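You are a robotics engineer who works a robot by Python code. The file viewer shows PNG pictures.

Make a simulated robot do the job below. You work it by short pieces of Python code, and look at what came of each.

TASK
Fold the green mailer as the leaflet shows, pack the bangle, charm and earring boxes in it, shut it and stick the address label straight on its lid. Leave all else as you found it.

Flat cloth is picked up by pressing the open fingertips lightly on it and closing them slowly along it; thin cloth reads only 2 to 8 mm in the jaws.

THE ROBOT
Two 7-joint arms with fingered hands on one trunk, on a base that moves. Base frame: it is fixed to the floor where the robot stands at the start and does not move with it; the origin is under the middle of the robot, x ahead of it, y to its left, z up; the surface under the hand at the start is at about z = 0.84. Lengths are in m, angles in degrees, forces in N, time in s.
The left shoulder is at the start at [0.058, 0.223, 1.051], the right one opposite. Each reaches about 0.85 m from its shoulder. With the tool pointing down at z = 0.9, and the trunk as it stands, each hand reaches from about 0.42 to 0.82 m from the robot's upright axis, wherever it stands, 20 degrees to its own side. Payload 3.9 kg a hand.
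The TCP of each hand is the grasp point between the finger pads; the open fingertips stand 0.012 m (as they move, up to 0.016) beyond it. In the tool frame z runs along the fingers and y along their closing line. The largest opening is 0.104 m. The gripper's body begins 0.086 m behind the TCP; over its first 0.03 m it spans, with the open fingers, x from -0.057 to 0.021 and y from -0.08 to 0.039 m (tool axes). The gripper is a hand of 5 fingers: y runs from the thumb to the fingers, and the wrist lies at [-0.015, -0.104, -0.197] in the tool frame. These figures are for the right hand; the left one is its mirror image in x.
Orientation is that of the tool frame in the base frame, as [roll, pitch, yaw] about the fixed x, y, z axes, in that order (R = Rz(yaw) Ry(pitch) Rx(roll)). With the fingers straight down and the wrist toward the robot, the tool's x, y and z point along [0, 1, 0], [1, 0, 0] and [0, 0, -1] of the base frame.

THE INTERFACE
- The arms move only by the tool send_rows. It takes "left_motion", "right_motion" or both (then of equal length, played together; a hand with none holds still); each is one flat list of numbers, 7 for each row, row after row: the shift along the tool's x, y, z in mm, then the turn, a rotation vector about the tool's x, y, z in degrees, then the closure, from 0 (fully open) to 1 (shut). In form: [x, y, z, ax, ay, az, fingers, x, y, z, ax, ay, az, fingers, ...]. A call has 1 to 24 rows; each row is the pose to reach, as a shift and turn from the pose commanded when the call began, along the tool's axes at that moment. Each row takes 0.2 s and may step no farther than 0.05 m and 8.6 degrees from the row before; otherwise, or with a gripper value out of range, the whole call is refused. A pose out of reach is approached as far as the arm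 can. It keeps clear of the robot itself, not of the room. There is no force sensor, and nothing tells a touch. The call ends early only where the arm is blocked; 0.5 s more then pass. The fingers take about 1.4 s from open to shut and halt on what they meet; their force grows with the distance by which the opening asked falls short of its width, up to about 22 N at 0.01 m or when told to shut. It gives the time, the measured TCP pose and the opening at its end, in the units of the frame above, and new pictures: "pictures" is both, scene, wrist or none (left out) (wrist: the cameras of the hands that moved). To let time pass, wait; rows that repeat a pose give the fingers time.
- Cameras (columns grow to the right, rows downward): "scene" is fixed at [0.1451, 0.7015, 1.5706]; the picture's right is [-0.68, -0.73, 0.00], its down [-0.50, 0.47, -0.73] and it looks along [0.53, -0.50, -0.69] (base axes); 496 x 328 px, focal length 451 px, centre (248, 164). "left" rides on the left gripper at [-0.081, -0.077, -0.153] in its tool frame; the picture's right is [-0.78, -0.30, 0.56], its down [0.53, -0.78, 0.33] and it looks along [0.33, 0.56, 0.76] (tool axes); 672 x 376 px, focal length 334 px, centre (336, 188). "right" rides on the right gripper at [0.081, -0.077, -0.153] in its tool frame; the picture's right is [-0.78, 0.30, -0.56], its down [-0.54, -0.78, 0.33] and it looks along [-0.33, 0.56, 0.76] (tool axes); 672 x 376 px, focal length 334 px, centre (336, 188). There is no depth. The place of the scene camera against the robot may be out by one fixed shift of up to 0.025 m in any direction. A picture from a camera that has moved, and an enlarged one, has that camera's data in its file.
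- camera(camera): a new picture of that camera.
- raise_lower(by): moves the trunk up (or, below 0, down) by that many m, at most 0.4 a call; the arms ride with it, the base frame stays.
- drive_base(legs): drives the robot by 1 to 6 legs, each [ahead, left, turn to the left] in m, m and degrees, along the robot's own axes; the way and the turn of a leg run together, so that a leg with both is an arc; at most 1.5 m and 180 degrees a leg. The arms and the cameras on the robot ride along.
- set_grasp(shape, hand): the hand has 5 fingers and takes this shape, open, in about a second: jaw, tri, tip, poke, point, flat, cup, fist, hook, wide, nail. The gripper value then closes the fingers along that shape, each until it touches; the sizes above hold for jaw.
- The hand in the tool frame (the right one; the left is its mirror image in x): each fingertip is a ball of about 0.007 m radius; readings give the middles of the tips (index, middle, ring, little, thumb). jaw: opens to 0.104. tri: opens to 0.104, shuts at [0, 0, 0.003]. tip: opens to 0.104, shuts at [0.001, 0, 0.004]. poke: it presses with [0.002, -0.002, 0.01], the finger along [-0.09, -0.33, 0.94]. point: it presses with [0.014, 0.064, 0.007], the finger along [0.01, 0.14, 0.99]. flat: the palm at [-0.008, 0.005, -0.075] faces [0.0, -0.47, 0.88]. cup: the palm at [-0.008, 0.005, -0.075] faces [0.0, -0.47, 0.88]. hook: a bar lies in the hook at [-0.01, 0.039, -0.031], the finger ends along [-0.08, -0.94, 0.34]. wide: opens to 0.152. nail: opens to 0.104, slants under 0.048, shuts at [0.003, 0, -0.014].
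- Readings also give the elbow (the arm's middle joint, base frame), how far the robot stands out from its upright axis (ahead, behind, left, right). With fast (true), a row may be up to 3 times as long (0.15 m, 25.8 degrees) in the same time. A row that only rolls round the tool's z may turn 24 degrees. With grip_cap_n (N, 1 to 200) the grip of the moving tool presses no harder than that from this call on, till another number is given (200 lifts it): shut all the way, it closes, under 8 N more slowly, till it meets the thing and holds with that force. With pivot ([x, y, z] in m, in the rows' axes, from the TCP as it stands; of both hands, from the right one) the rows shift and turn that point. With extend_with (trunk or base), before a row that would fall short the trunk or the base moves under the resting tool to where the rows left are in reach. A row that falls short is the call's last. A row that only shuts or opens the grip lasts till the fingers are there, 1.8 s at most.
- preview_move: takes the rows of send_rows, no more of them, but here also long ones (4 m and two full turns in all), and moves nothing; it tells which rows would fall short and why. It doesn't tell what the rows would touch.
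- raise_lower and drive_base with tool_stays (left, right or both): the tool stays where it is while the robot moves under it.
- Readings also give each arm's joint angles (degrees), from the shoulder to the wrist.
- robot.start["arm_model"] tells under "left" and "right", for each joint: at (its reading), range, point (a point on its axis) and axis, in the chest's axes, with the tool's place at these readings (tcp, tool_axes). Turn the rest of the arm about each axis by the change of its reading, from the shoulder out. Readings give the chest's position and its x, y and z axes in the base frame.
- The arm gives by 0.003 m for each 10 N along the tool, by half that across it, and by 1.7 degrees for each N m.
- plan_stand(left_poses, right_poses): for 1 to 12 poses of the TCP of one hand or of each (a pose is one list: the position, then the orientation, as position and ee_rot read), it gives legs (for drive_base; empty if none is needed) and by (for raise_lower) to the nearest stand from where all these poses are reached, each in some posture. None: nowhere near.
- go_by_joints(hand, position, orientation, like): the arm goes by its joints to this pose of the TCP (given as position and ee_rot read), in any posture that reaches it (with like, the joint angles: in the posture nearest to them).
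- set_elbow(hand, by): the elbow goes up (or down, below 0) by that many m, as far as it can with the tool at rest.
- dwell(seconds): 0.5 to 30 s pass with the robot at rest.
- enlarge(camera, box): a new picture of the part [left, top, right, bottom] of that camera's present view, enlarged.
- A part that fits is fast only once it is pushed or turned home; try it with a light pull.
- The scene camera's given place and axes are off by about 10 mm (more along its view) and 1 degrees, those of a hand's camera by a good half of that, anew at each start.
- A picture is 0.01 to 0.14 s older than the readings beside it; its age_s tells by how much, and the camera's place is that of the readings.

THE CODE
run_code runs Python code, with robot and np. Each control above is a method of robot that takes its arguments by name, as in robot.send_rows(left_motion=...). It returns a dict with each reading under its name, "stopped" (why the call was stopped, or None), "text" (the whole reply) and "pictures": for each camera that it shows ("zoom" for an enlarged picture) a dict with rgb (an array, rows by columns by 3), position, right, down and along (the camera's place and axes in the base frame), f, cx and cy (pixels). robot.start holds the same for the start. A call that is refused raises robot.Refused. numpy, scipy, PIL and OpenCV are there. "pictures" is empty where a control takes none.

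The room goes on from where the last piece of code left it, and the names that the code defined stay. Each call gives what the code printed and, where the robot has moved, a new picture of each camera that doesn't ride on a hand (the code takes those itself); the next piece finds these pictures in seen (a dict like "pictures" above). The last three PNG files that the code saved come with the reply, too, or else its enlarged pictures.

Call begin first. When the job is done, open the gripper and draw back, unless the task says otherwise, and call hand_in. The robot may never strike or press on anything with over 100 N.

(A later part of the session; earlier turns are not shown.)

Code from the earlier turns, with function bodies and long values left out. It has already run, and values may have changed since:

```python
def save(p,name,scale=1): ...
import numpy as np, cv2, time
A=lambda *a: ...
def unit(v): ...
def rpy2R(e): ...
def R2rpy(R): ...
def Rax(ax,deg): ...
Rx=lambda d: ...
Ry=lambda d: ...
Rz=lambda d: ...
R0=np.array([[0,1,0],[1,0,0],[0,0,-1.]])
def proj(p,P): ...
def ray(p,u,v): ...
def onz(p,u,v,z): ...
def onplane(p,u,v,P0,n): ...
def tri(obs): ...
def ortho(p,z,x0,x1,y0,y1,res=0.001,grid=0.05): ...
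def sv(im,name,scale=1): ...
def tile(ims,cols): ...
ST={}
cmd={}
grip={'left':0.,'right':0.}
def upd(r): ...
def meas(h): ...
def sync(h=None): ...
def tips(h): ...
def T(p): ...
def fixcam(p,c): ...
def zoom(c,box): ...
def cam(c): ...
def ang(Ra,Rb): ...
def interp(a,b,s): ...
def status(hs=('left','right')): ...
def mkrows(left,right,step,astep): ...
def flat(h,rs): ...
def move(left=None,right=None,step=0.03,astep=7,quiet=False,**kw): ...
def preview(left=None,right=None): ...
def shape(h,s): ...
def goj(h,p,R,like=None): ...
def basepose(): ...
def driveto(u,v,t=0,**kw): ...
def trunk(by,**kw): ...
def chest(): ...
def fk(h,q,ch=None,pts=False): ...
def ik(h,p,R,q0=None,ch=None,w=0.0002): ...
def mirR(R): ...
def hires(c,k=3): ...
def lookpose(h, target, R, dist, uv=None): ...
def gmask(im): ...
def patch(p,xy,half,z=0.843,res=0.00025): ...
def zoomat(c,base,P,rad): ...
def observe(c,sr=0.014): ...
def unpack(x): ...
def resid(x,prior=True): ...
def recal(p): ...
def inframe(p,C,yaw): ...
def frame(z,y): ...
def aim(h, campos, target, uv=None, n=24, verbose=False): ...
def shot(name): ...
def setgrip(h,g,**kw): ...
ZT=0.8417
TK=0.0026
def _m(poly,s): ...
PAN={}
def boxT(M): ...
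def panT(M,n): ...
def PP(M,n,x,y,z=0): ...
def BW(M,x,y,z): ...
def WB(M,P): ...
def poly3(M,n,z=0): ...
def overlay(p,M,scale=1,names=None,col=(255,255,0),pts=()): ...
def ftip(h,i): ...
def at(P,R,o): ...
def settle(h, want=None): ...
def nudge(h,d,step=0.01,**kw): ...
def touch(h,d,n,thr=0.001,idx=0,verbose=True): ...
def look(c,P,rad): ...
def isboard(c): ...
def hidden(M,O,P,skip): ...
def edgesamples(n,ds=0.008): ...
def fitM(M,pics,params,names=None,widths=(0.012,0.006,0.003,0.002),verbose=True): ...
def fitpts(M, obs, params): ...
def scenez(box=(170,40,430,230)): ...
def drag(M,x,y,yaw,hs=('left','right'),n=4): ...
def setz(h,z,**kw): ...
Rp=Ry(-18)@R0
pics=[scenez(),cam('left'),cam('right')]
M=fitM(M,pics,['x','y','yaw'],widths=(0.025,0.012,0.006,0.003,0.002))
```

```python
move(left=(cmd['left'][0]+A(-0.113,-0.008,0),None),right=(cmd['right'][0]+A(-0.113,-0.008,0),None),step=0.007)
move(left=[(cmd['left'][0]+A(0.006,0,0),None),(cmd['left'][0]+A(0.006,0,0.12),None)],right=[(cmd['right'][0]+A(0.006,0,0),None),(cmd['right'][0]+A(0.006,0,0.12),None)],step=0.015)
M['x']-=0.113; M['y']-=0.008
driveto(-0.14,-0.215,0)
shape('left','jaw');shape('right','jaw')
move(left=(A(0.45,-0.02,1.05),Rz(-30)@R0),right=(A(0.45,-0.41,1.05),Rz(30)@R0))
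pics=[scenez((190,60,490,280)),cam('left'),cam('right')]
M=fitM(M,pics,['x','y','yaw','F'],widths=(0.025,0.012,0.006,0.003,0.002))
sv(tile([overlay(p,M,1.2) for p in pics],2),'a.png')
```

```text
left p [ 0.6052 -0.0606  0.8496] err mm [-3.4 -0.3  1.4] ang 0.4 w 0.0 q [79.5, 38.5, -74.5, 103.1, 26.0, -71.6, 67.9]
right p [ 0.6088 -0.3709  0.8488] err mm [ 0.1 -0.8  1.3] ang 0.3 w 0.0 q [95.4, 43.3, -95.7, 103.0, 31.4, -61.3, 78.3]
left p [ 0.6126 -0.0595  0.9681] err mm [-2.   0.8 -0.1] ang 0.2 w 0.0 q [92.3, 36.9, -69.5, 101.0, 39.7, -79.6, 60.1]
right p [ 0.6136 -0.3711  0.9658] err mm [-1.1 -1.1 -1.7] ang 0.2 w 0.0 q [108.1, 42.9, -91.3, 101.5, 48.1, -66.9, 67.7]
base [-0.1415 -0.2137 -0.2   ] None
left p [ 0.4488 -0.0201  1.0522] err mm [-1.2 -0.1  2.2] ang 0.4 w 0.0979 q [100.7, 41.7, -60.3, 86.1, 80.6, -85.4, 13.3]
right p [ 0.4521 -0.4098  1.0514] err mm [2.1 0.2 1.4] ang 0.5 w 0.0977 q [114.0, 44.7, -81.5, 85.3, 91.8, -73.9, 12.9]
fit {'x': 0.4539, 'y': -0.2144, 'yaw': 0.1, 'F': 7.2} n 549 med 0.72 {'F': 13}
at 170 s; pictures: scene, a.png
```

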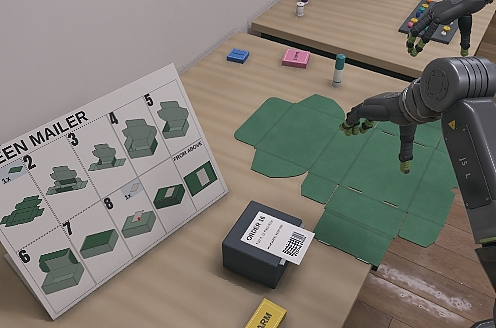

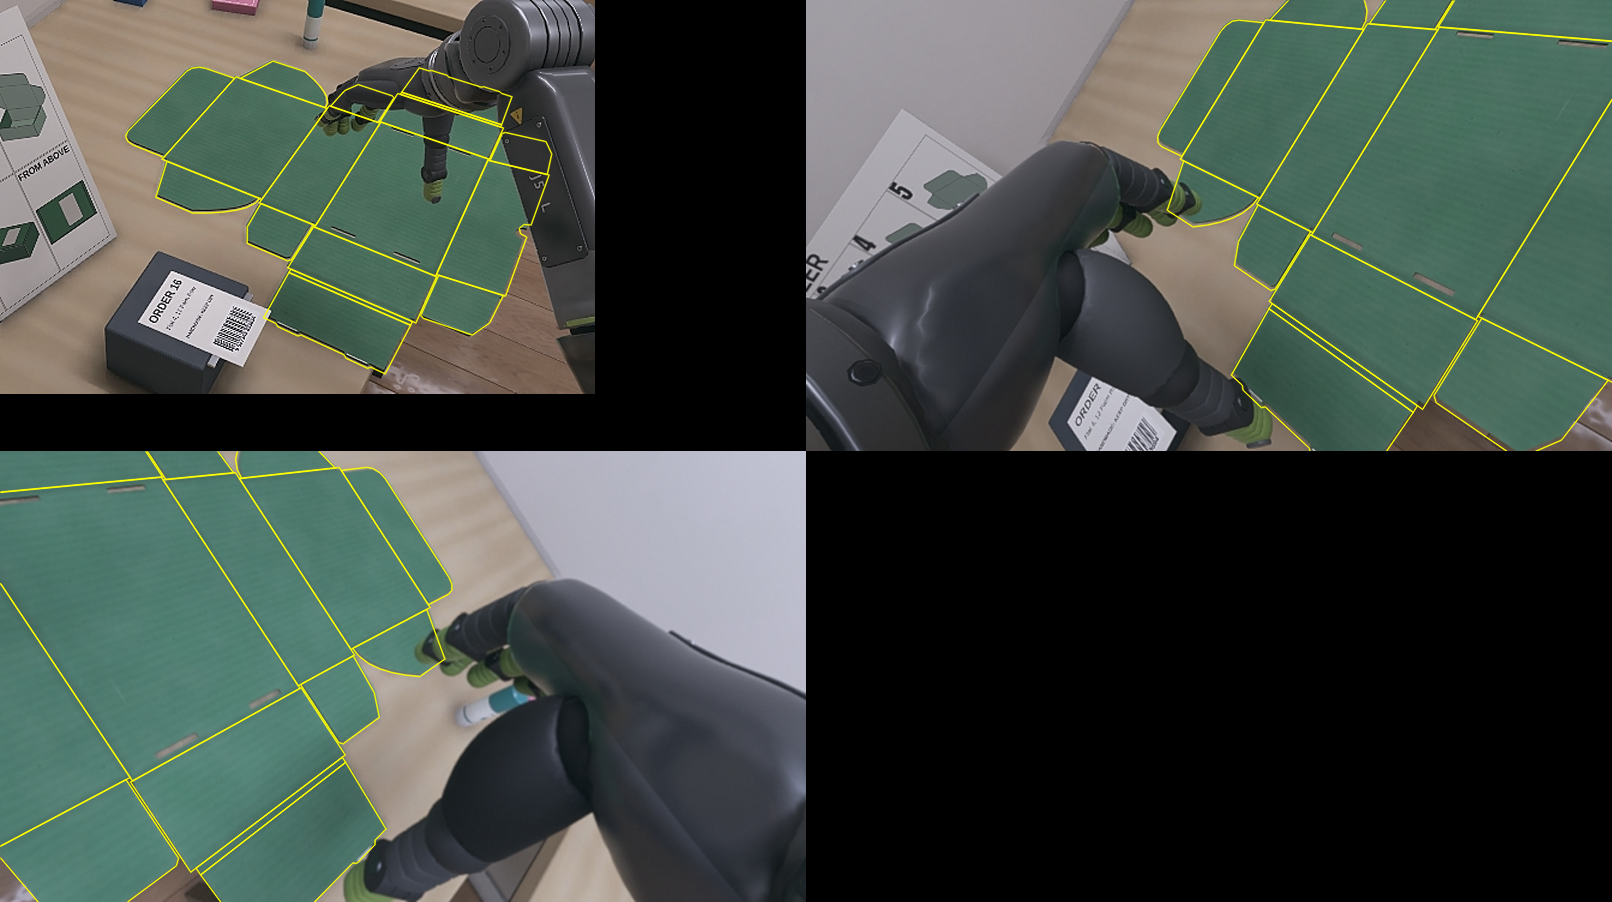

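```python
lib6 = r'''
def _fing(x,pts,r=(0.0095,0.0085,0.0075)): return [((x[i],*pts[i]),(x[i+1],*pts[i+1]),r[i]) for i in range(3)]
MCP=[(0.033,-0.082),(0.036,-0.085),(0.033,-0.083),(0.027,-0.086)]; MX=[0.010,-0.010,-0.029,-0.047]
def handcaps(h,shp=None,g=None):
    shp=shp or ST[h+'_shape']; g=grip[h] if g is None else g
    curl=[[(0.033,-0.031),(0.004,-0.031),(-0.005,-0.047)],[(0.028,-0.036),(0.002,-0.036),(-0.007,-0.055)],[(0.02,-0.045),(0.0,-0.045),(-0.008,-0.061)]]
    li=lambda gs,arr: np.array([[np.interp(g,gs,[a[i][k] for a in arr]) for k in range(2)] for i in range(len(arr[0]))])
    X=[0.006,-0.011,-0.028,-0.043]; tx=[0.002,0.002,0.001,0.0]
    if shp in('jaw','tri','tip'):
        gs=[0,.5,1]
        F=[li(gs,[[(0.049,-0.035),(0.057,-0.011),(0.058,0.003)],[(0.046,-0.033),(0.043,-0.009),(0.033,0.004)],[(0.02,-0.033),(0.013,-0.009),(0.006,0.003)]]),
           li(gs,[[(0.065,-0.043),(0.067,-0.014),(0.0595,0.004)],[(0.055,-0.038),(0.047,-0.009),(0.0324,0.004)],[(0.035,-0.031),(0.019,-0.007),(0.006,0.004)]]),
           li(gs,[[(0.06,-0.043),(0.063,-0.016),(0.0596,0.0)],[(0.05,-0.038),(0.045,-0.012),(0.034,0.0)],[(0.03,-0.034),(0.017,-0.011),(0.007,0.0)]]),
           li(gs,[[(0.047,-0.052),(0.055,-0.033),(0.0565,-0.0187)],[(0.036,-0.048),(0.037,-0.027),(0.035,-0.012)],[(0.02,-0.047),(0.014,-0.027),(0.009,-0.012)]])]
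        Th=li(gs,[[(-0.027,-0.095),(-0.04,-0.052),(-0.052,-0.018),(-0.059,0.002)],[(-0.027,-0.095),(-0.041,-0.052),(-0.04,-0.017),(-0.033,0.0035)],[(-0.025,-0.095),(-0.026,-0.05),(-0.014,-0.016),(-0.007,0.002)]])
        if shp=='tip': F[1:]=curl
        if shp=='tri': F[2:]=curl[1:]
    elif shp=='nail':
        gs=[0,.55,1]; X[0]=0.001
        F=[li(gs,[[(0.049,-0.036),(0.057,-0.011),(0.058,0.002)],[(0.061,-0.043),(0.049,-0.02),(0.031,-0.014)],[(0.04,-0.033),(0.023,-0.016),(0.006,-0.014)]])]+curl
        Th=li(gs,[[(-0.027,-0.095),(-0.04,-0.052),(-0.052,-0.018),(-0.06,0.001)],[(-0.027,-0.095),(-0.046,-0.054),(-0.051,-0.02),(-0.0305,-0.015)],[(-0.027,-0.095),(-0.042,-0.052),(-0.028,-0.02),(-0.007,-0.015)]])
    elif shp=='poke':
        X[0]=0.002; F=[[(0.019,-0.033),(0.011,-0.009),(0.005,0.004)]]+curl; Th=[(-0.027,-0.095),(-0.037,-0.051),(-0.016,-0.025),(-0.001,-0.039)]; tx=[0.002,0.004,0.008,0.012]
    elif shp=='point':
        X[0]=0.014; F=[[(0.057,-0.04),(0.064,-0.015),(0.064,-0.001)]]+curl; Th=[(-0.022,-0.095),(-0.01,-0.052),(0.018,-0.03),(0.034,-0.0275)]; tx=[0.004,0.012,0.016,0.018]
    elif shp=='flat':
        X=[0.012,-0.011,-0.032,-0.055]; F=[[(0.067,-0.052),(0.084,-0.033),(0.093,-0.02)],[(0.074,-0.054),(0.092,-0.031),(0.1026,-0.0155)],[(0.067,-0.053),(0.083,-0.032),(0.0906,-0.0176)],[(0.051,-0.059),(0.06,-0.041),(0.065,-0.0265)]]
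        Th=[(-0.022,-0.102),(0.01,-0.072),(0.04,-0.056),(0.057,-0.046)]; tx=[0.008,0.025,0.034,0.039]
    elif shp=='hook':
        X=[0.0085,-0.011,-0.029,-0.049]; F=[[(0.06,-0.047),(0.052,-0.023),(0.037,-0.0135)],[(0.066,-0.047),(0.057,-0.019),(0.042,-0.008)],[(0.058,-0.047),(0.049,-0.023),(0.034,-0.014)],[(0.046,-0.056),(0.038,-0.037),(0.025,-0.029)]]
        Th=[(-0.022,-0.102),(0.008,-0.072),(0.035,-0.053),(0.05,-0.0425)]; tx=[0.008,0.03,0.043,0.05]
    elif shp=='wide':
        F=[[(0.07,-0.05),(0.08,-0.027),(0.0795,-0.0127)],[(0.077,-0.057),(0.083,-0.028),(0.078,-0.01)],[(0.072,-0.056),(0.08,-0.03),(0.078,-0.0127)],[(0.058,-0.065),(0.069,-0.048),(0.074,-0.0345)]]
        Th=[(-0.027,-0.095),(-0.046,-0.055),(-0.065,-0.025),(-0.078,-0.01)]
    elif shp=='fist':
        F=[[(0.028,-0.031),(0.003,-0.031),(-0.005,-0.047)]]+curl; Th=[(-0.027,-0.095),(-0.03,-0.051),(-0.005,-0.025),(0.015,-0.02)]; tx=[0.002,0.01,0.016,0.018]
    C=[]
    for k,nm in enumerate(('idx','mid','ring','lit')):
        xs=[MX[k]+(X[k]-MX[k])*s for s in(0,.55,.83,1)]
        C+=[(nm+str(i),)+c for i,c in enumerate(_fing(xs,[MCP[k]]+[tuple(p) for p in F[k]],(0.0085,0.0085,0.007)))]
        C.append(('palm',(MX[k]*0.97,MCP[k][0]-0.003,MCP[k][1]),(-0.015+(MX[k]+0.018)*0.6,-0.04,-0.122),0.013))
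    C+=[('th'+str(i),)+c for i,c in enumerate(_fing(tx,[tuple(p) for p in Th],(0.014,0.009,0.008)))]
    C.append(('flange',(-0.015,-0.066,-0.150),(-0.015,-0.075,-0.160),0.037)); C.append(('wrist',(-0.015,-0.10,-0.192),(-0.015,-0.108,-0.202),0.05))
    C.append(('cam',(0.084,-0.083,-0.161),(0.088,-0.089,-0.169),0.025)); C.append(('cambar',(0.08,-0.089,-0.169),(0.0,-0.085,-0.172),0.012))
    P=[];Rr=[];N=[]
    for nm,a,b,r in C:
        a,b=np.array(a,float),np.array(b,float); k=max(1,int(np.linalg.norm(b-a)/0.005))
        for s in np.linspace(0,1,k+1): P.append(a+(b-a)*s);Rr.append(r);N.append(nm)
    P=np.array(P)
    if h=='left': P[:,0]*=-1
    return P,np.array(Rr),np.array(N)
def pandist(M,n,P):
    R,t=panT(M,n); Q=(P-t)@R; pl=np.array(PAN[n][3]); a=pl; b=np.roll(pl,-1,0); ab=b-a
    d=Q[:,None,:2]-a[None]; s=np.clip((d*ab).sum(2)/(ab*ab).sum(1),0,1); e=np.linalg.norm(d-s[...,None]*ab,axis=2).min(1)
    with np.errstate(all='ignore'): cross=((a[None,:,1]>Q[:,None,1])!=(b[None,:,1]>Q[:,None,1]))&(Q[:,None,0]<a[None,:,0]+(Q[:,None,1]-a[None,:,1])*ab[None,:,0]/ab[None,:,1])
    e[cross.sum(1)%2==1]=0
    return np.hypot(e,Q[:,2])-TK/2
def boxdist(P,lo,hi):
    d=np.maximum(np.array(lo)-P,P-np.array(hi)); return np.linalg.norm(np.maximum(d,0),axis=1)+np.minimum(d.max(1),0)
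OBST={'table':((0.394,-0.592,0.80),(1.105,0.9,0.841)),'printer':((0.495,0.09,0.84),(0.655,0.22,0.915)),'stick':((0.683,-0.478,0.84),(0.709,-0.452,0.945)),'leaflet':((0.73,0.03,0.84),(1.0,0.5,1.1)),'table2':((0.39,-1.5,0.80),(1.1,-0.63,0.88))}
def hpts(h,pose,shp=None,g=None):
    P,r,N=handcaps(h,shp,g); return P@pose[1].T+pose[0],r,N
def clear(h,pose,M,shp=None,g=None,thr=0.006,other=None,names=None):
    P,r,N=hpts(h,pose,shp,g); out={}
    D={n:pandist(M,n,P)-r for n in (names or PAN)}
    D.update({n:boxdist(P,*b)-r for n,b in OBST.items()})
    if other is not None:
        Q,rq,_=other; D['hand']=(np.linalg.norm(P[:,None]-Q[None],axis=2)-rq[None]).min(1)-r-0.01
    for n,d in D.items():
        if d.min()<thr: out[n]=' '.join('%s:%.0f'%(k,d[N==k].min()*1000) for k in sorted(set(N[d<thr]),key=lambda k:d[N==k].min())[:3])
    return out
def sketch(M,hands,name=None,c=None,sc=1500,size=520):
    c=A(M['x'],M['y'],ZT+0.08) if c is None else c; ims=[]
    for rt,up in((A(0,-1,0),A(1,0,0)),(A(1,0,0),A(0,0,1)),(A(0,-1,0),A(0,0,1))):
        im=np.full((size,int(size*1.25),3),255,np.uint8); f=lambda P:np.round(np.stack([(P-c)@rt*sc+size*0.625,size/2-(P-c)@up*sc],-1)).astype(np.int32)
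        for n,(lo,hi) in OBST.items(): a,b=f(np.array([lo,hi])); cv2.rectangle(im,tuple(map(int,a)),tuple(map(int,b)),(190,170,140),1)
        for (P,r,N),col in zip(hands,((200,80,80),(80,80,220),(200,120,200),(60,170,170))):
            for q,rr in zip(f(P),r): cv2.circle(im,tuple(map(int,q)),int(rr*sc),col,1)
        for n in PAN: cv2.polylines(im,[f(poly3(M,n))],True,(0,120,0),1,cv2.LINE_AA)
        ims.append(im)
    im=tile(ims,3)
    if name: sv(im,name)
    return im
def chk(h,W,ch=None,q0=None):
    q=np.array(ST[h+'_joint angles'] if q0 is None else q0)
    for w in W:
        q,e,ea=ik(h,w[0],w[1],q,ch); print('  ',np.round(w[0],3),np.round(q),'' if e<0.002 and ea<1 else 'SHORT %.3f %.1f'%(e,ea))
    return q
def chs(dx=0,dy=0,dz=0): c=chest(); return c[0]+A(dx,dy,dz),c[1]
'''
open('lib6.py','w').write(lib6); exec(lib6)
M['F']=0
MID=A(-0.0107,0.1026,-0.0155)
def farc(M,th,r,y,off=0.0083):
    m=dict(M,F=th); return PP(m,'F',-0.0762-r,y,-off)
Rf=Rz(15)@Ry(-42)@R0
holdL=(BW(M,0.015,0.065,0.0095),Rz(-65)@R0)
W=[]
for th in(-15,0,30,60,90,110,125):
    w=at(farc(M,th,0.058,-0.045),Rf,MID); W.append(w); print(th,clear('right',w,dict(M,F=max(th,0)),'flat',other=hpts('left',holdL,'jaw',0)),clear('left',holdL,dict(M,F=max(th,0)),'jaw',0))
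for dx,dz in((0,0),(-0.12,0),(-0.12,-0.1)):
    print(dx,dz); chk('right',W,chs(dx,0,dz)); chk('left',[holdL],chs(dx,0,dz))
sketch(dict(M,F=125),[hpts('left',holdL,'jaw',0),hpts('right',W[-1],'flat')],'a.png',sc=1000)
```

```text
-15 {} {'base': 'mid2:-4 idx2:-3 th2:-3', 'B': 'ring2:5', 'oL': 'th2:-2', 'table': 'mid2:-1 idx2:0 th2:0'}
0 {'F': 'mid1:-6 mid2:-4 ring1:-1'} {'base': 'mid2:-4 idx2:-3 th2:-3', 'B': 'ring2:5', 'oL': 'th2:-2', 'table': 'mid2:-1 idx2:0 th2:0'}
30 {'F': 'mid2:-0 mid1:3'} {'base': 'mid2:-4 idx2:-3 th2:-3', 'B': 'ring2:5', 'oL': 'th2:-2', 'table': 'mid2:-1 idx2:0 th2:0'}
60 {'F': 'mid2:-0'} {'base': 'mid2:-4 idx2:-3 th2:-3', 'B': 'ring2:5', 'oL': 'th2:-2', 'table': 'mid2:-1 idx2:0 th2:0'}
90 {'F': 'mid2:-0 ring2:4'} {'base': 'mid2:-4 idx2:-3 th2:-3', 'B': 'ring2:5', 'oL': 'th2:-2', 'table': 'mid2:-1 idx2:0 th2:0'}
110 {'F': 'mid2:-0 ring2:2'} {'base': 'mid2:-4 idx2:-3 th2:-3', 'B': 'ring2:5', 'oL': 'th2:-2', 'table': 'mid2:-1 idx2:0 th2:0'}
125 {'F': 'mid2:-0 ring2:-0'} {'base': 'mid2:-4 idx2:-3 th2:-3', 'B': 'ring2:5', 'oL': 'th2:-2', 'table': 'mid2:-1 idx2:0 th2:0'}
0 0
   [ 0.257 -0.266  0.74 ] [  58.   38. -111.  128.  -44.  -85.  100.] 
   [ 0.253 -0.266  0.755] [  58.   38. -110.  131.  -43.  -87.   98.] 
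   [ 0.257 -0.266  0.785] [  61.   39. -108.  136.  -39.  -88.   95.] 
   [ 0.275 -0.266  0.809] [  65.   39. -105.  137.  -33.  -87.   93.] 
   [ 0.303 -0.266  0.821] [  68.   40. -102.  135.  -28.  -83.   94.] 
   [ 0.323 -0.266  0.82 ] [  70.   40. -101.  132.  -26.  -80.   94.] 
   [ 0.338 -0.266  0.815] [  70.   40. -101.  129.  -25.  -77.   95.] 
   [ 0.469 -0.149  0.851] [ 81.  26. -64.  73.  85. -68. -25.] 
-0.12 0
   [ 0.257 -0.266  0.74 ] [ 58.  37. -94. 112. -35. -64.  98.] 
   [ 0.253 -0.266  0.755] [ 59.  38. -93. 115. -33. -65.  96.] 
   [ 0.257 -0.266  0.785] [ 62.  39. -92. 119. -28. -67.  93.] 
   [ 0.275 -0.266  0.809] [ 66.  39. -90. 119. -23. -66.  91.] 
   [ 0.303 -0.266  0.821] [ 68.  38. -89. 115. -19. -62.  91.] 
   [ 0.323 -0.266  0.82 ] [ 70.  37. -89. 111. -18. -59.  91.] 
   [ 0.338 -0.266  0.815] [ 70.  36. -88. 107. -18. -57.  92.] 
   [ 0.469 -0.149  0.851] [ 94.  -2. -57.   7.  89. -68. -63.] SHORT 0.008 2.6
-0.12 -0.1
   [ 0.257 -0.266  0.74 ] [ 62.  40. -83. 125. -19. -69.  83.] 
   [ 0.253 -0.266  0.755] [ 63.  40. -82. 127. -17. -70.  82.] 
   [ 0.257 -0.266  0.785] [ 67.  40. -80. 129. -11. -72.  79.] 
   [ 0.275 -0.266  0.809] [ 70.  39. -78. 127.  -6. -71.  78.] 
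   [ 0.303 -0.266  0.821] [ 73.  38. -76. 122.  -2. -68.  76.] 
   [ 0.323 -0.266  0.82 ] [ 74.  38. -76. 118.  -2. -64.  76.] 
   [ 0.338 -0.266  0.815] [ 74.  37. -76. 115.  -2. -62.  76.] 
   [ 0.469 -0.149  0.851] [103.  -2. -62.   7.  94. -75. -58.] SHORT 0.010 3.2
at 170 s; pictures: a.png
```

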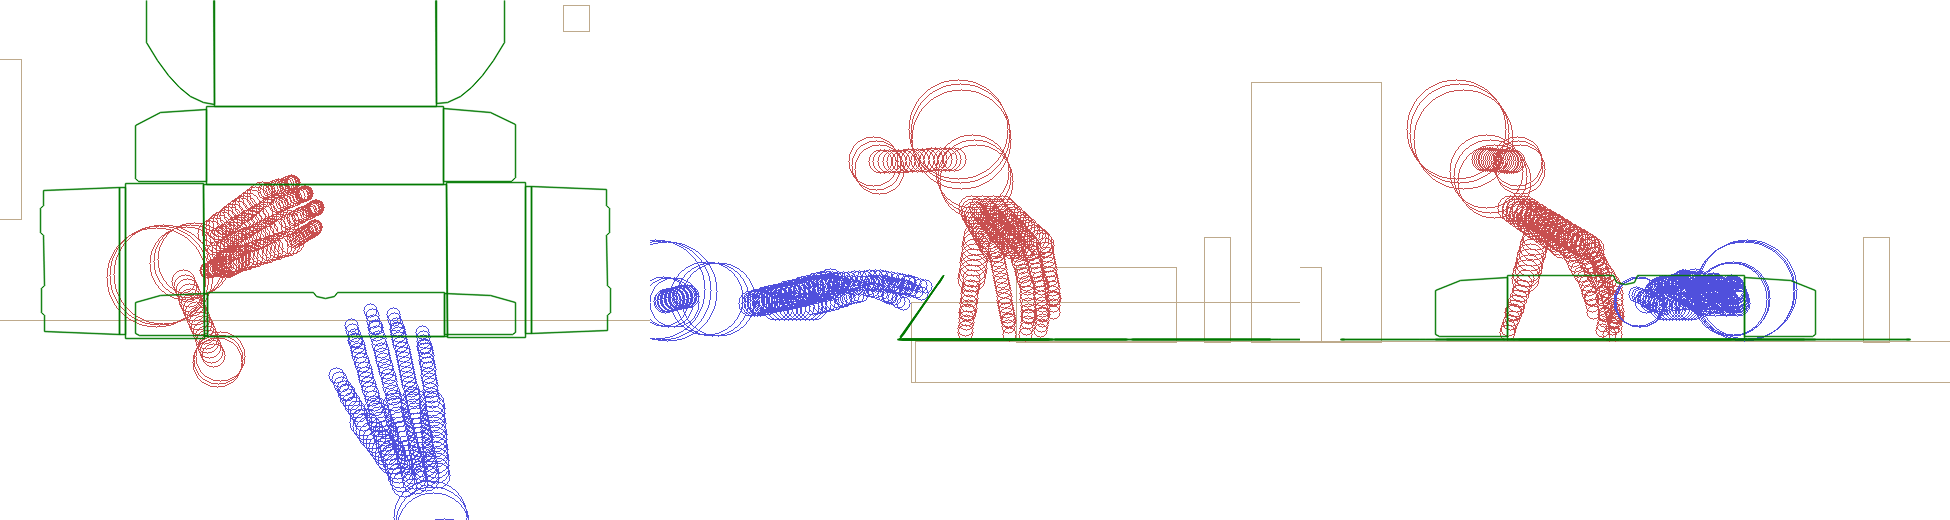

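```python
driveto(-0.20,-0.215,0)
holdL=(BW(M,0.012,0.052,0.0085),Rz(-65)@R0)
move(left=(holdL[0]+A(0,0,0.05),holdL[1])); move(left=holdL,step=0.01)
shape('right','flat')
Rf=Rz(25)@Ry(-45)@R0
p0=farc(M,-20,0.055,-0.045)
W=[at(A(0.33,-0.36,1.02),Rf,MID),at(p0+A(-0.05,-0.02,0.11),Rf,MID),at(p0+A(-0.05,-0.02,0),Rf,MID),at(p0,Rf,MID)]
for w in W: print(clear('right',w,M,other=hpts('left',holdL)))
r=preview(right=W)
```

```text
base [-0.1994 -0.2106  0.1   ] None
left p [ 0.4639 -0.1615  0.9009] err mm [-2.   0.9  0.7] ang 0.2 w 0.0979 q [89.2, 15.2, -61.2, 51.9, 86.5, -73.5, -34.1]
left p [ 0.463  -0.1634  0.8537] err mm [-2.8 -1.1  3.5] ang 0.5 w 0.0974 q [85.3, 15.6, -63.4, 52.0, 86.8, -68.5, -36.0]
{}
{}
{}
{}
every row is in reach
right fingertips at the last pose, as now bent (base frame): [[0.364, -0.149, 0.813], [0.387, -0.159, 0.815], [0.394, -0.18, 0.817], [0.389, -0.213, 0.805], [0.306, -0.152, 0.803]]
at 179 s; pictures: scene
```

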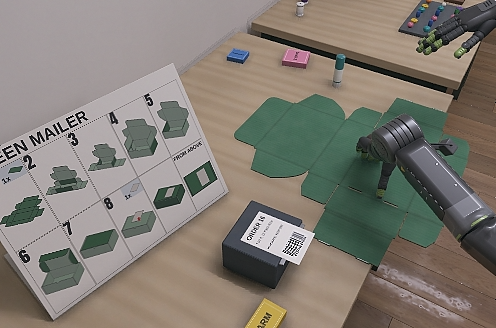

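```python
nudge('left',(0,0,-0.002))
move(right=W[:3]); move(right=W[3],step=0.015)
def views3(M,name='a.png',box=(190,60,490,280),fit=None,sc=1.2,widths=(0.012,0.006,0.003,0.002),names=None,ov=True):
    global pics
    pics=[scenez(box),cam('left'),cam('right')]
    if fit: M=fitM(M,pics,fit,widths=widths,names=names)
    ims=[overlay(p,M,sc if i else sc*376/328,names=None if ov else []) for i,p in enumerate(pics)]
    ims.append(cv2.resize(pics[0]['rgb'],None,fx=sc*376/328,fy=sc*376/328,interpolation=cv2.INTER_CUBIC))
    sv(tile([ims[0],ims[3],ims[1],ims[2]],2),name); return M
move(right=[at(farc(M,th,0.056,-0.045),Rf,MID) for th in(-10,0,10,20,30,40,50,60)],step=0.006)
M['F']=60
M=views3(M,fit=['x','y','yaw','F'])
```

```text
left p [ 0.4632 -0.1633  0.8537] err mm [-2.6 -0.9  5.5] ang 0.9 w 0.1028 q [85.1, 15.8, -63.1, 52.1, 86.9, -68.2, -36.4]
right p [ 0.2176 -0.2949  0.7346] err mm [-0.9  1.   1.7] ang 0.3 w 0.0959 q [43.1, 51.6, -91.7, 125.0, -55.4, -55.8, 101.9]
right p [ 0.2668 -0.2753  0.7318] err mm [-1.7  0.6 -1.1] ang 0.2 w 0.0959 q [47.7, 46.1, -89.6, 117.7, -49.3, -52.2, 101.2]
right p [ 0.2799 -0.277   0.8026] err mm [-2.3 -1.1 -1.2] ang 0.2 w 0.0959 q [56.2, 48.6, -87.8, 126.4, -34.5, -54.5, 92.4]
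fit {'x': 0.4584, 'y': -0.2206, 'yaw': 1.3, 'F': 46.0} n 343 med 0.91 {'F': 15}
at 189 s; pictures: scene, a.png
```

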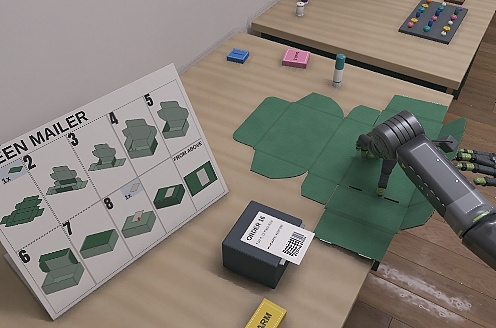

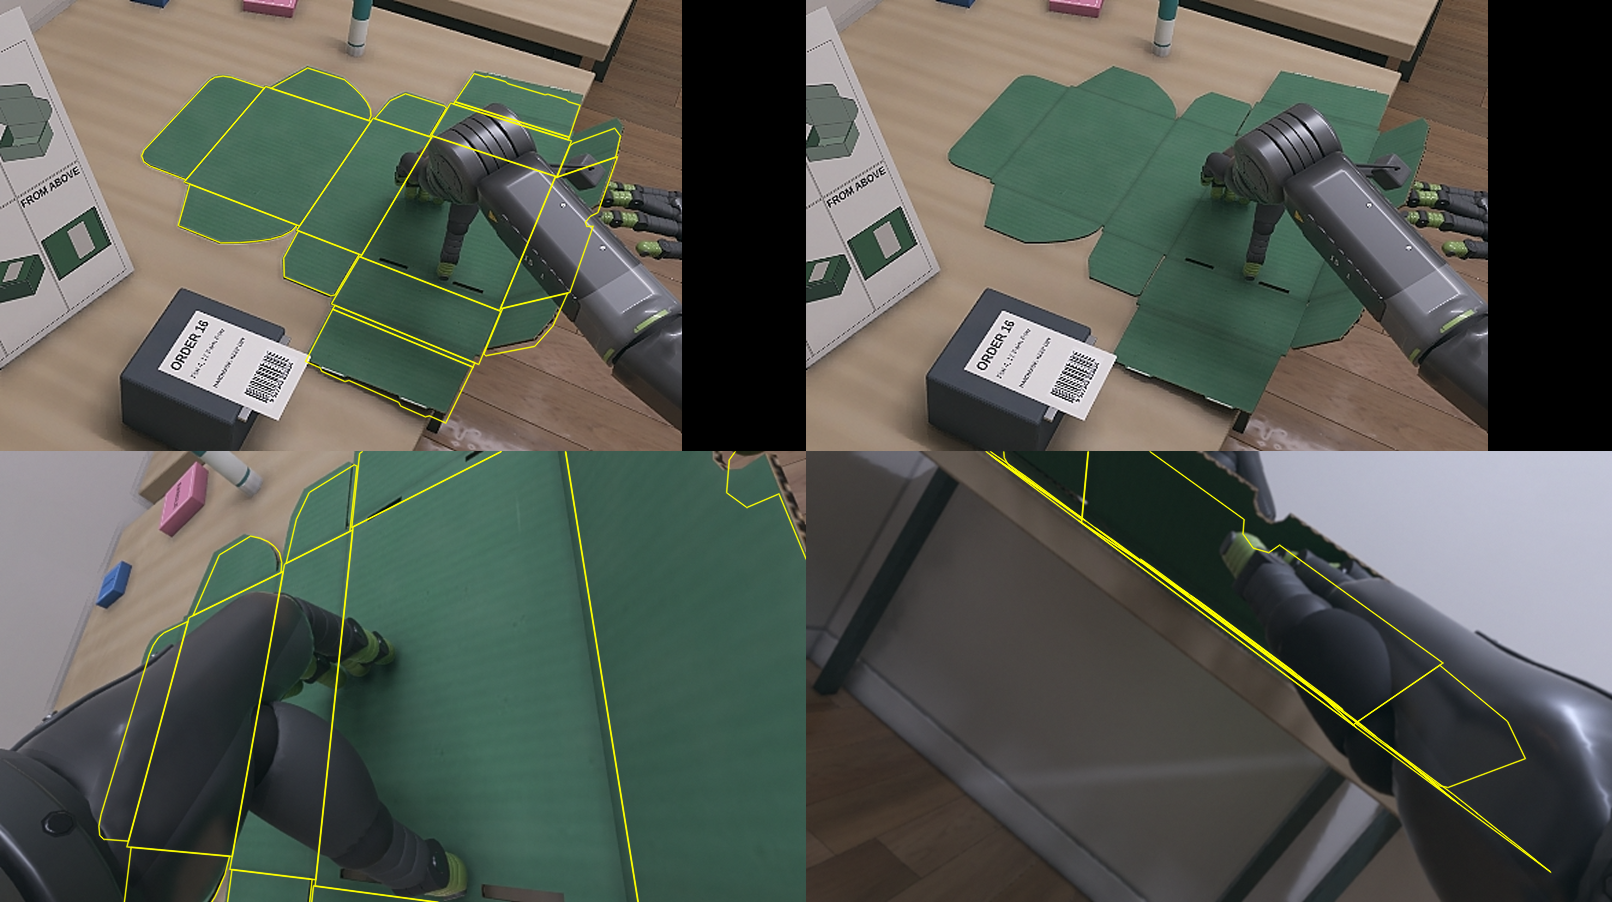

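```python
status(); print(WB(M,tips('left')))
M2=dict(M,x=0.455,y=-0.215,yaw=0,F=50,pitch=4,dz=0.005,B=4)
M2=fitM(M2,pics,['x','y','yaw','F','pitch','roll','dz','B'],widths=(0.02,0.012,0.008,0.006,0.003,0.002))
sv(tile([overlay(p,M2,1.2) for p in pics]+[look('right',BW(M,-0.08,0.05,0.01),0.12)],2),'a.png')
```

```text
left p [ 0.4661 -0.1633  0.8582] err mm [ 0.3 -0.9 10. ] ang 0.6 w 0.0951 q [86.0, 15.0, -63.4, 50.8, 86.7, -68.8, -36.2]
right p [ 0.2799 -0.277   0.8026] err mm [-2.3 -1.1 -1.2] ang 0.2 w 0.0959 q [56.2, 48.6, -87.8, 126.4, -34.5, -54.5, 92.4]
[[ 0.0262  0.0025  0.0131]
 [ 0.0442  0.0067  0.0133]
 [ 0.058   0.0137  0.0168]
 [ 0.071   0.0222  0.0368]
 [-0.0155  0.1115  0.0151]]
fit {'x': 0.4581, 'y': -0.2169, 'yaw': 1.0, 'F': 42.9, 'pitch': 4.8, 'roll': -0.6, 'dz': 0.0083, 'B': 4.4} n 397 med 0.72 {'F': 23, 'B': 0}
at 192 s; pictures: a.png
```

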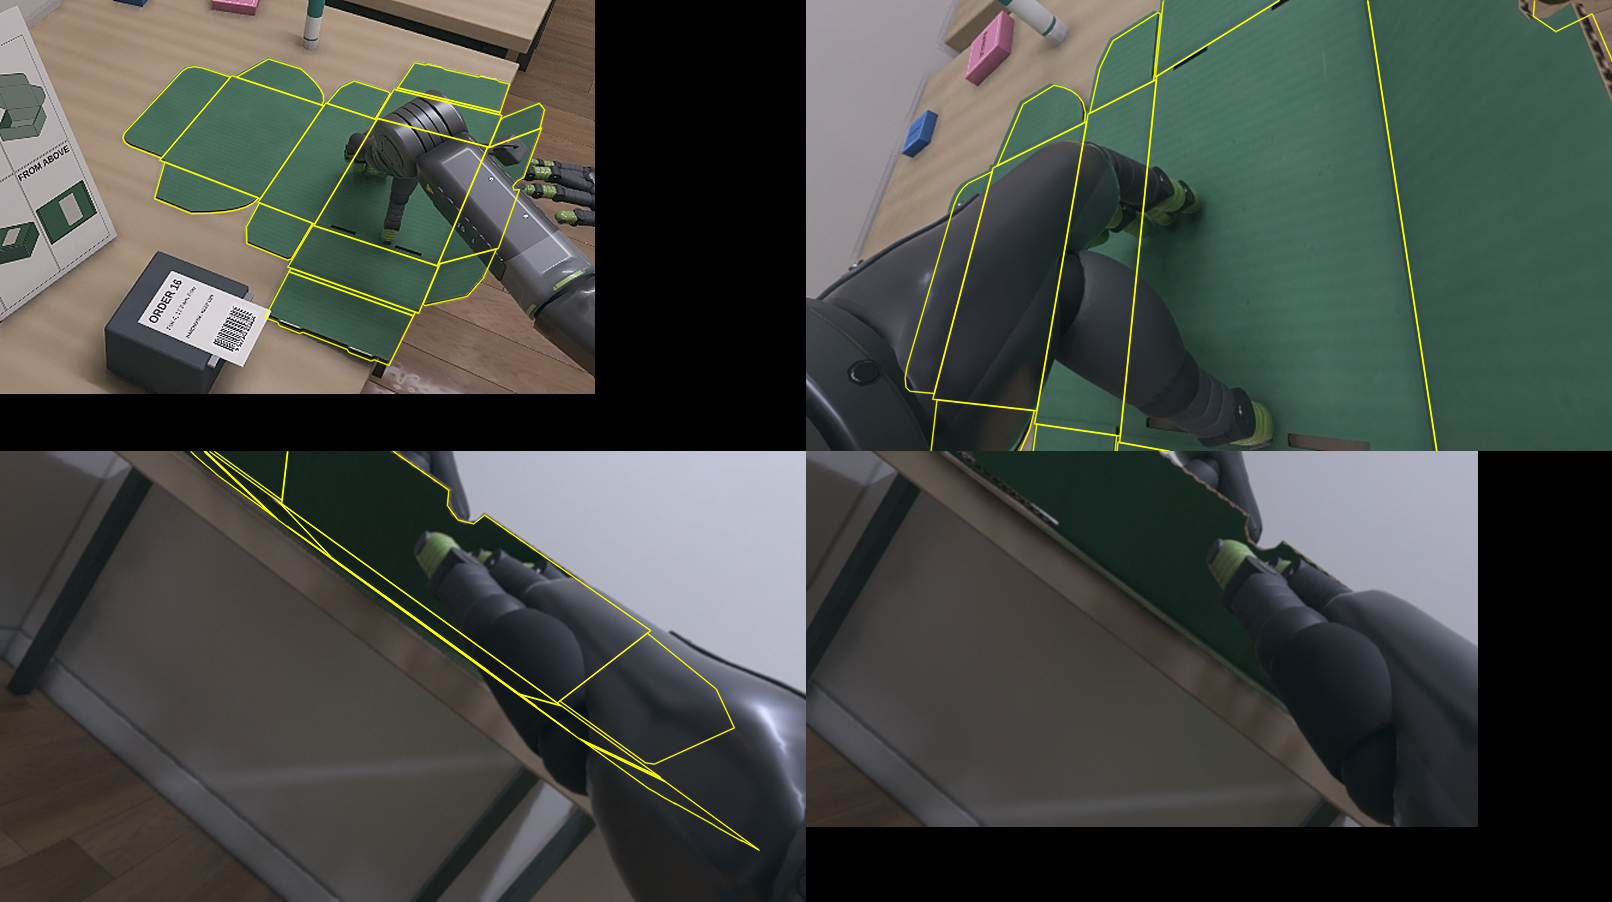

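```python
M=dict(M2,pitch=0,roll=0,dz=0,B=0)
move(right=[at(farc(M,th,r,-0.043),Rf,MID) for th,r in((66,0.056),(75,0.054),(85,0.053),(95,0.053))],step=0.006)
status(['left'])
M2=views3(dict(M,F=88,pitch=2,dz=0.003,B=2),fit=['x','y','yaw','F','pitch','dz'],widths=(0.02,0.012,0.008,0.006,0.003,0.002))
```

```text
right p [ 0.3157 -0.2775  0.814 ] err mm [-3.   0.2  1. ] ang 0.7 w 0.0959 q [59.2, 47.5, -85.2, 121.8, -30.7, -49.8, 92.0]
left p [ 0.4651 -0.1634  0.8543] err mm [-0.7 -1.   6.1] ang 1.0 w 0.0922 q [85.3, 15.4, -63.2, 51.5, 86.7, -68.1, -36.2]
fit {'x': 0.4633, 'y': -0.2219, 'yaw': 3.4, 'F': 84.8, 'pitch': 2.1, 'dz': -0.0} n 362 med 0.61 {'F': 32}
at 196 s; pictures: scene, a.png
```

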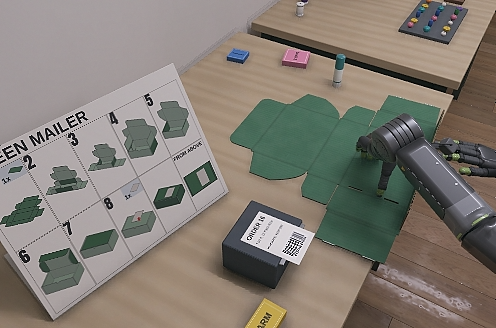

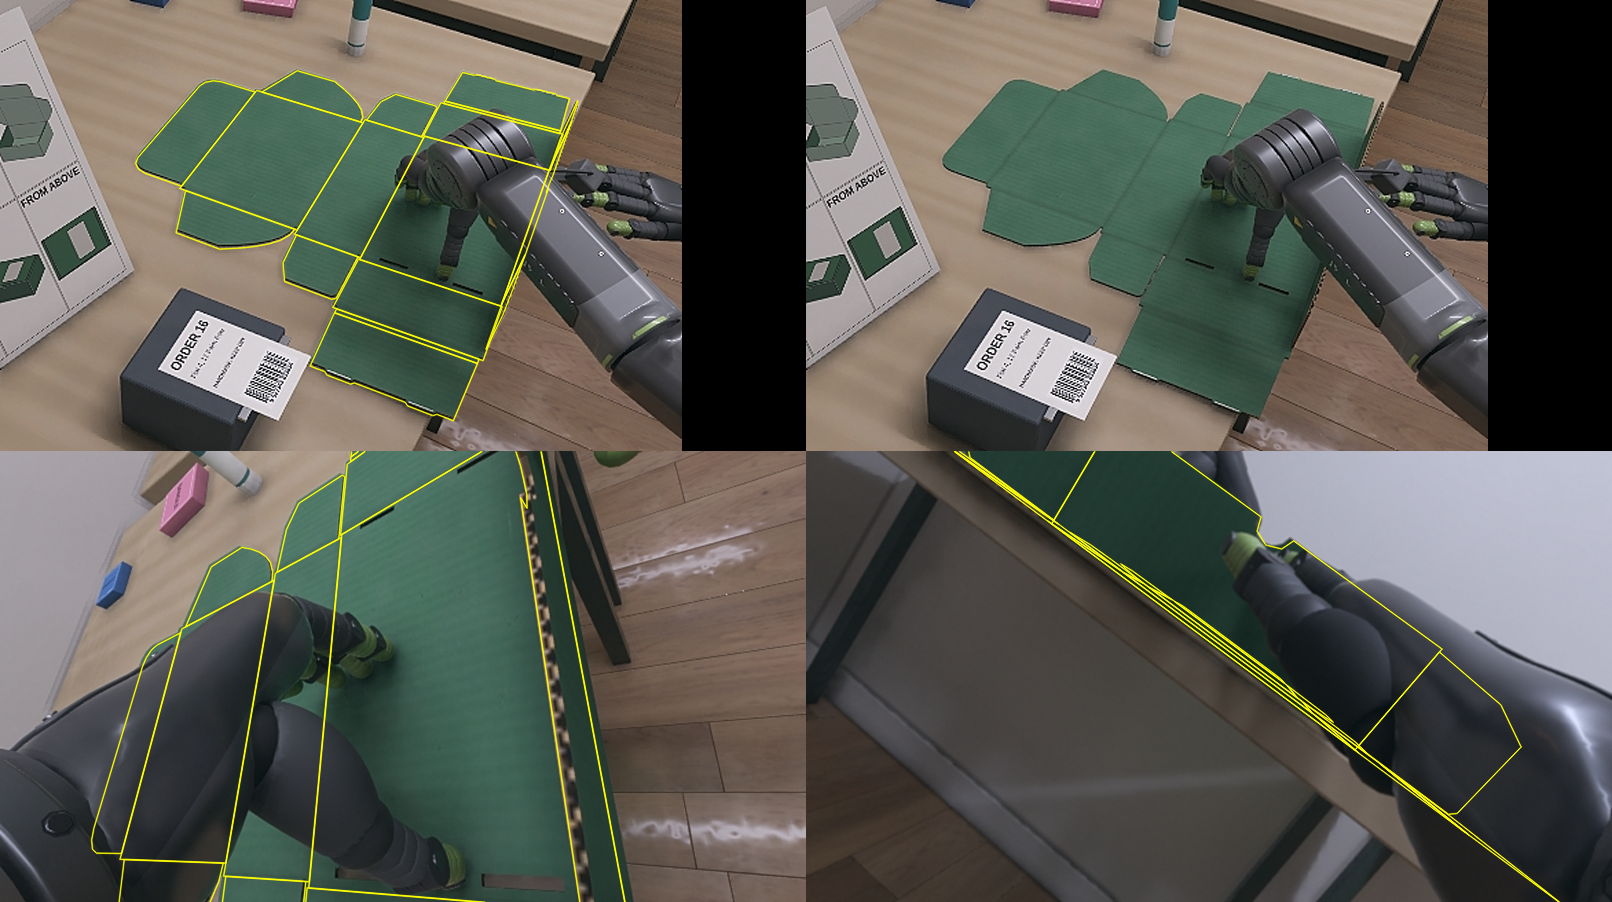

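```python
M=dict(M2,pitch=0,roll=0,dz=0,B=0)
nudge('right',(-0.06,0,0),step=0.01)
pics=[scenez((190,60,490,280)),cam('left'),cam('right')]
sv(tile([overlay(p,dict(M,F=60),1.2) for p in pics],2),'a.png')
```

```text
right p [ 0.2574 -0.2777  0.8127] err mm [-1.3 -0.1 -0.3] ang 0.2 w 0.0959 q [55.4, 50.2, -88.6, 131.3, -35.3, -57.6, 91.0]
at 200 s; pictures: scene, a.png
```

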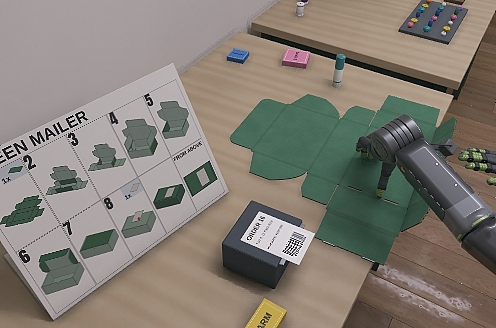

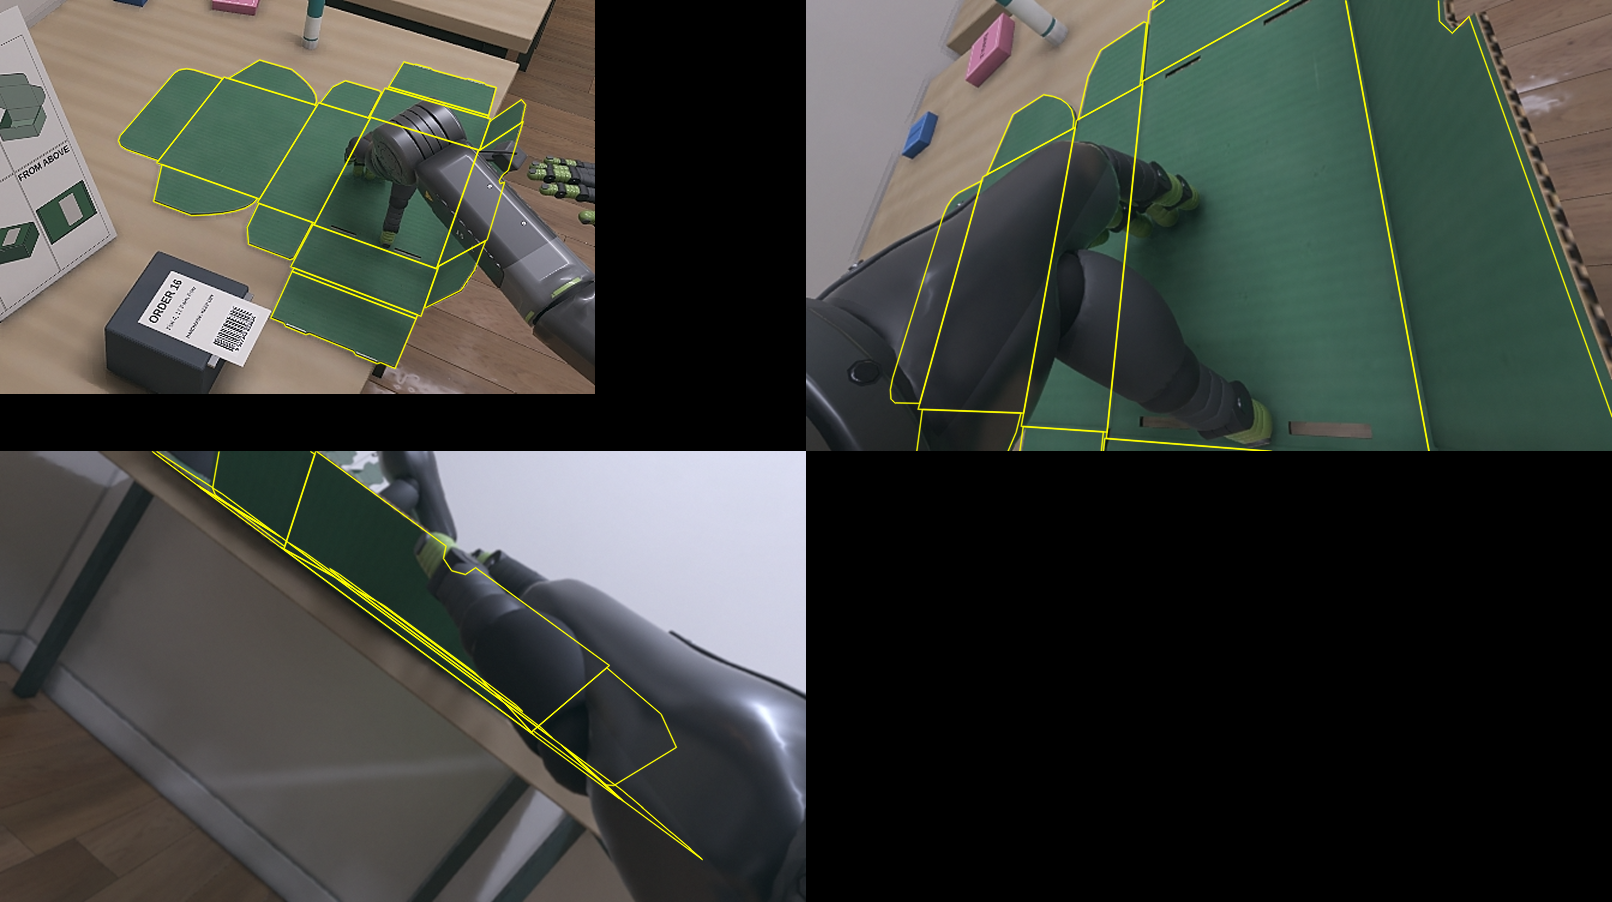

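```python
M=fitM(dict(M,F=58),pics,['x','y','yaw','F'])
nudge('left',(0,0,0.016),quiet=True)
holdL=(BW(M,0.016,0.04,0.006),Rz(-75)@R0)
move(left=(holdL[0]+A(0,0,0.014),holdL[1]),quiet=True); move(left=holdL,step=0.01)
Rf=Rz(20)@Ry(-42)@R0
yy=0.035
W=[at(farc(M,th,r,yy),Rf,MID) for th,r in((58,0.06),(75,0.06),(90,0.06),(105,0.059),(115,0.059),(122,0.059))]
print(clear('right',W[-1],dict(M,F=122),other=hpts('left',holdL),thr=0.01),clear('left',holdL,dict(M,F=125),thr=0.015))
move(right=(W[0][0]+A(-0.03,0,0),Rf)); move(right=W,step=0.006); status(['left'])
M2=views3(dict(M,F=120),fit=['x','y','yaw','F'],widths=(0.02,0.012,0.008,0.006,0.003,0.002))
```

```text
fit {'x': 0.4614, 'y': -0.2184, 'yaw': 3.4, 'F': 60.4} n 382 med 0.90 {'F': 26}
left p [ 0.4731 -0.178   0.8532] err mm [-2.  -0.5  5.5] ang 1.1 w 0.0958 q [87.9, 6.9, -60.3, 34.0, 91.1, -73.5, -55.4]
{'F': 'ring2:-0 mid2:-0 lit2:9'} {'base': 'mid2:-8 idx2:-7 th2:-7', 'B': 'ring2:13', 'oL': 'th2:15', 'table': 'mid2:-4 idx2:-3 th2:-3'}
right p [ 0.2476 -0.2025  0.8107] err mm [-1.4  0.2  1.4] ang 0.4 w 0.0959 q [54.6, 31.6, -88.5, 128.1, -29.9, -75.3, 81.2]
right p [ 0.339  -0.1983  0.8179] err mm [-3.   0.7  0.6] ang 0.8 w 0.0959 q [61.2, 29.5, -83.4, 114.0, -21.8, -63.0, 82.6]
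left p [ 0.4735 -0.1781  0.853 ] err mm [-1.5 -0.6  5.3] ang 1.2 w 0.0938 q [87.9, 6.9, -60.3, 34.2, 91.1, -73.4, -55.2]
fit {'x': 0.4628, 'y': -0.2179, 'yaw': 3.2, 'F': 114.1} n 383 med 0.83 {'F': 36}
at 211 s; pictures: scene, a.png
```

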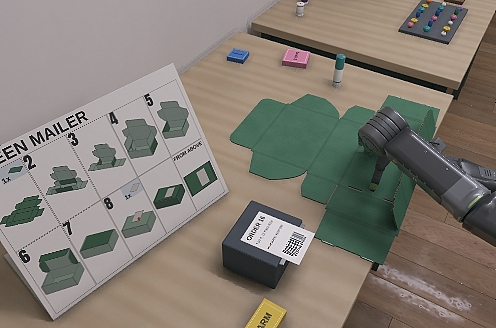

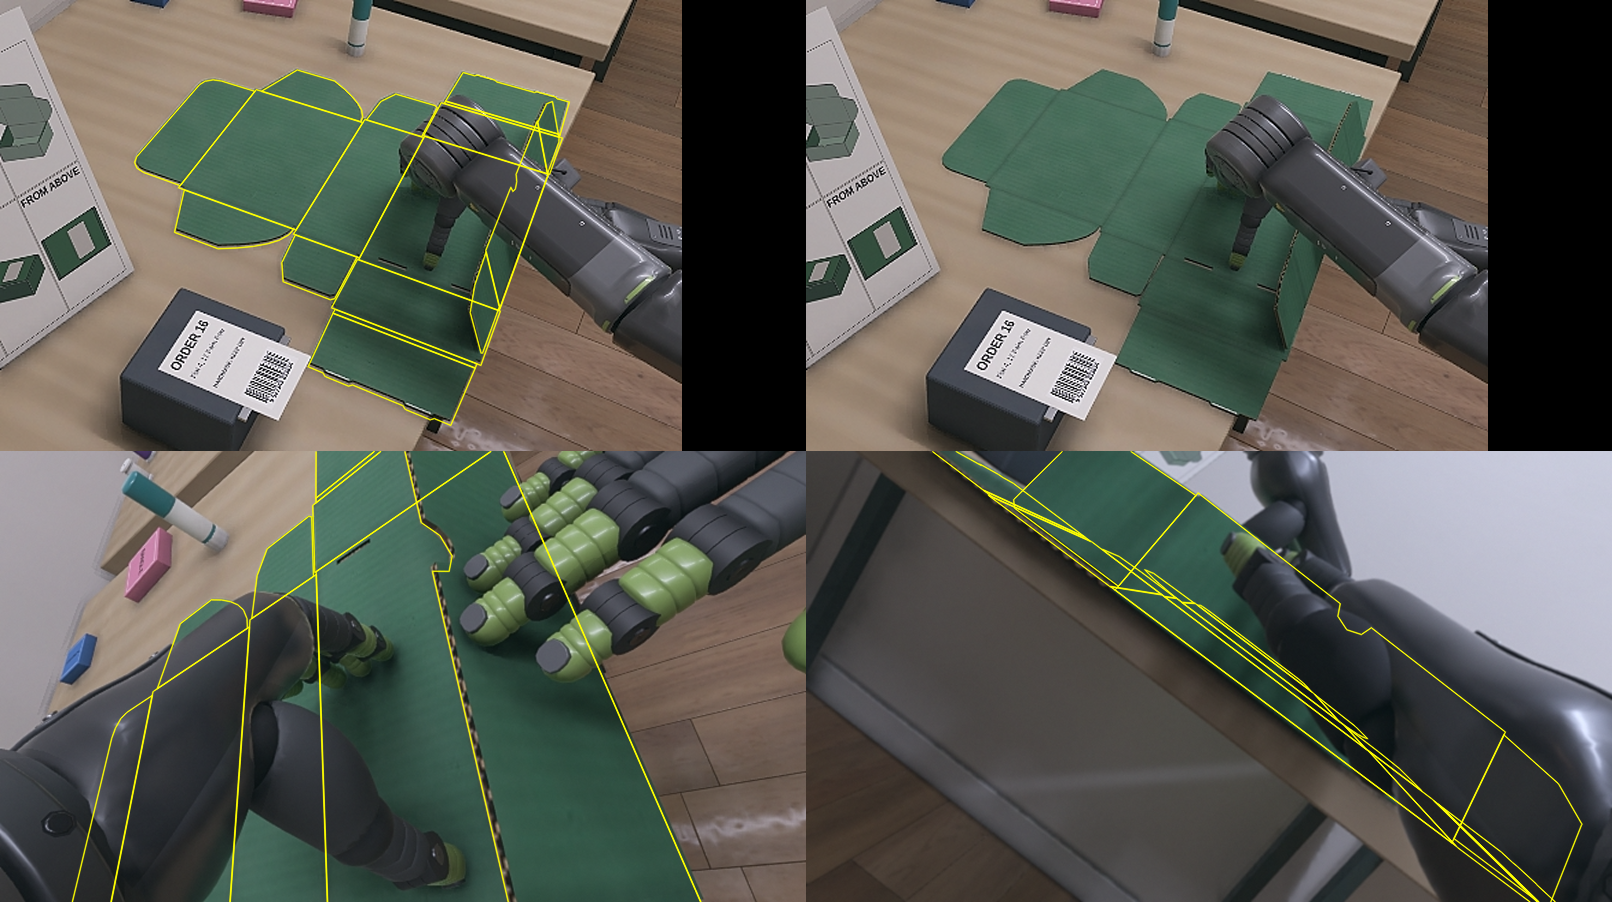

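```python
M=M2
move(right=at(farc(M,126,0.058,yy),Rf,MID),step=0.004)
Mb=fitM(dict(M,F=119),[scenez((190,60,490,280)),cam('left'),cam('right')],['x','y','yaw','F'])
nudge('right',(-0.07,0,0.005),step=0.01)
M=views3(dict(Mb,F=92),fit=['x','y','yaw','F'])
upd(robot.dwell(seconds=10))
M=fitM(M,[scenez((190,60,490,280)),cam('left'),cam('right')],['x','y','yaw','F'])
```

```text
right p [ 0.3435 -0.1986  0.8153] err mm [-3.1 -0.4  0.7] ang 0.9 w 0.0959 q [61.9, 29.4, -84.3, 112.9, -22.0, -62.3, 83.8]
fit {'x': 0.4627, 'y': -0.2181, 'yaw': 3.2, 'F': 118.5} n 379 med 0.84 {'F': 37}
right p [ 0.2757 -0.1963  0.8188] err mm [-0.9  1.9 -0.8] ang 0.2 w 0.0959 q [57.7, 30.3, -86.4, 124.7, -25.6, -72.9, 81.1]
fit {'x': 0.4625, 'y': -0.218, 'yaw': 3.1, 'F': 96.2} n 350 med 0.94 {'F': 8}
fit {'x': 0.4623, 'y': -0.2187, 'yaw': 3.1, 'F': 89.4} n 362 med 0.84 {'F': 28}
at 229 s; pictures: scene, a.png
```

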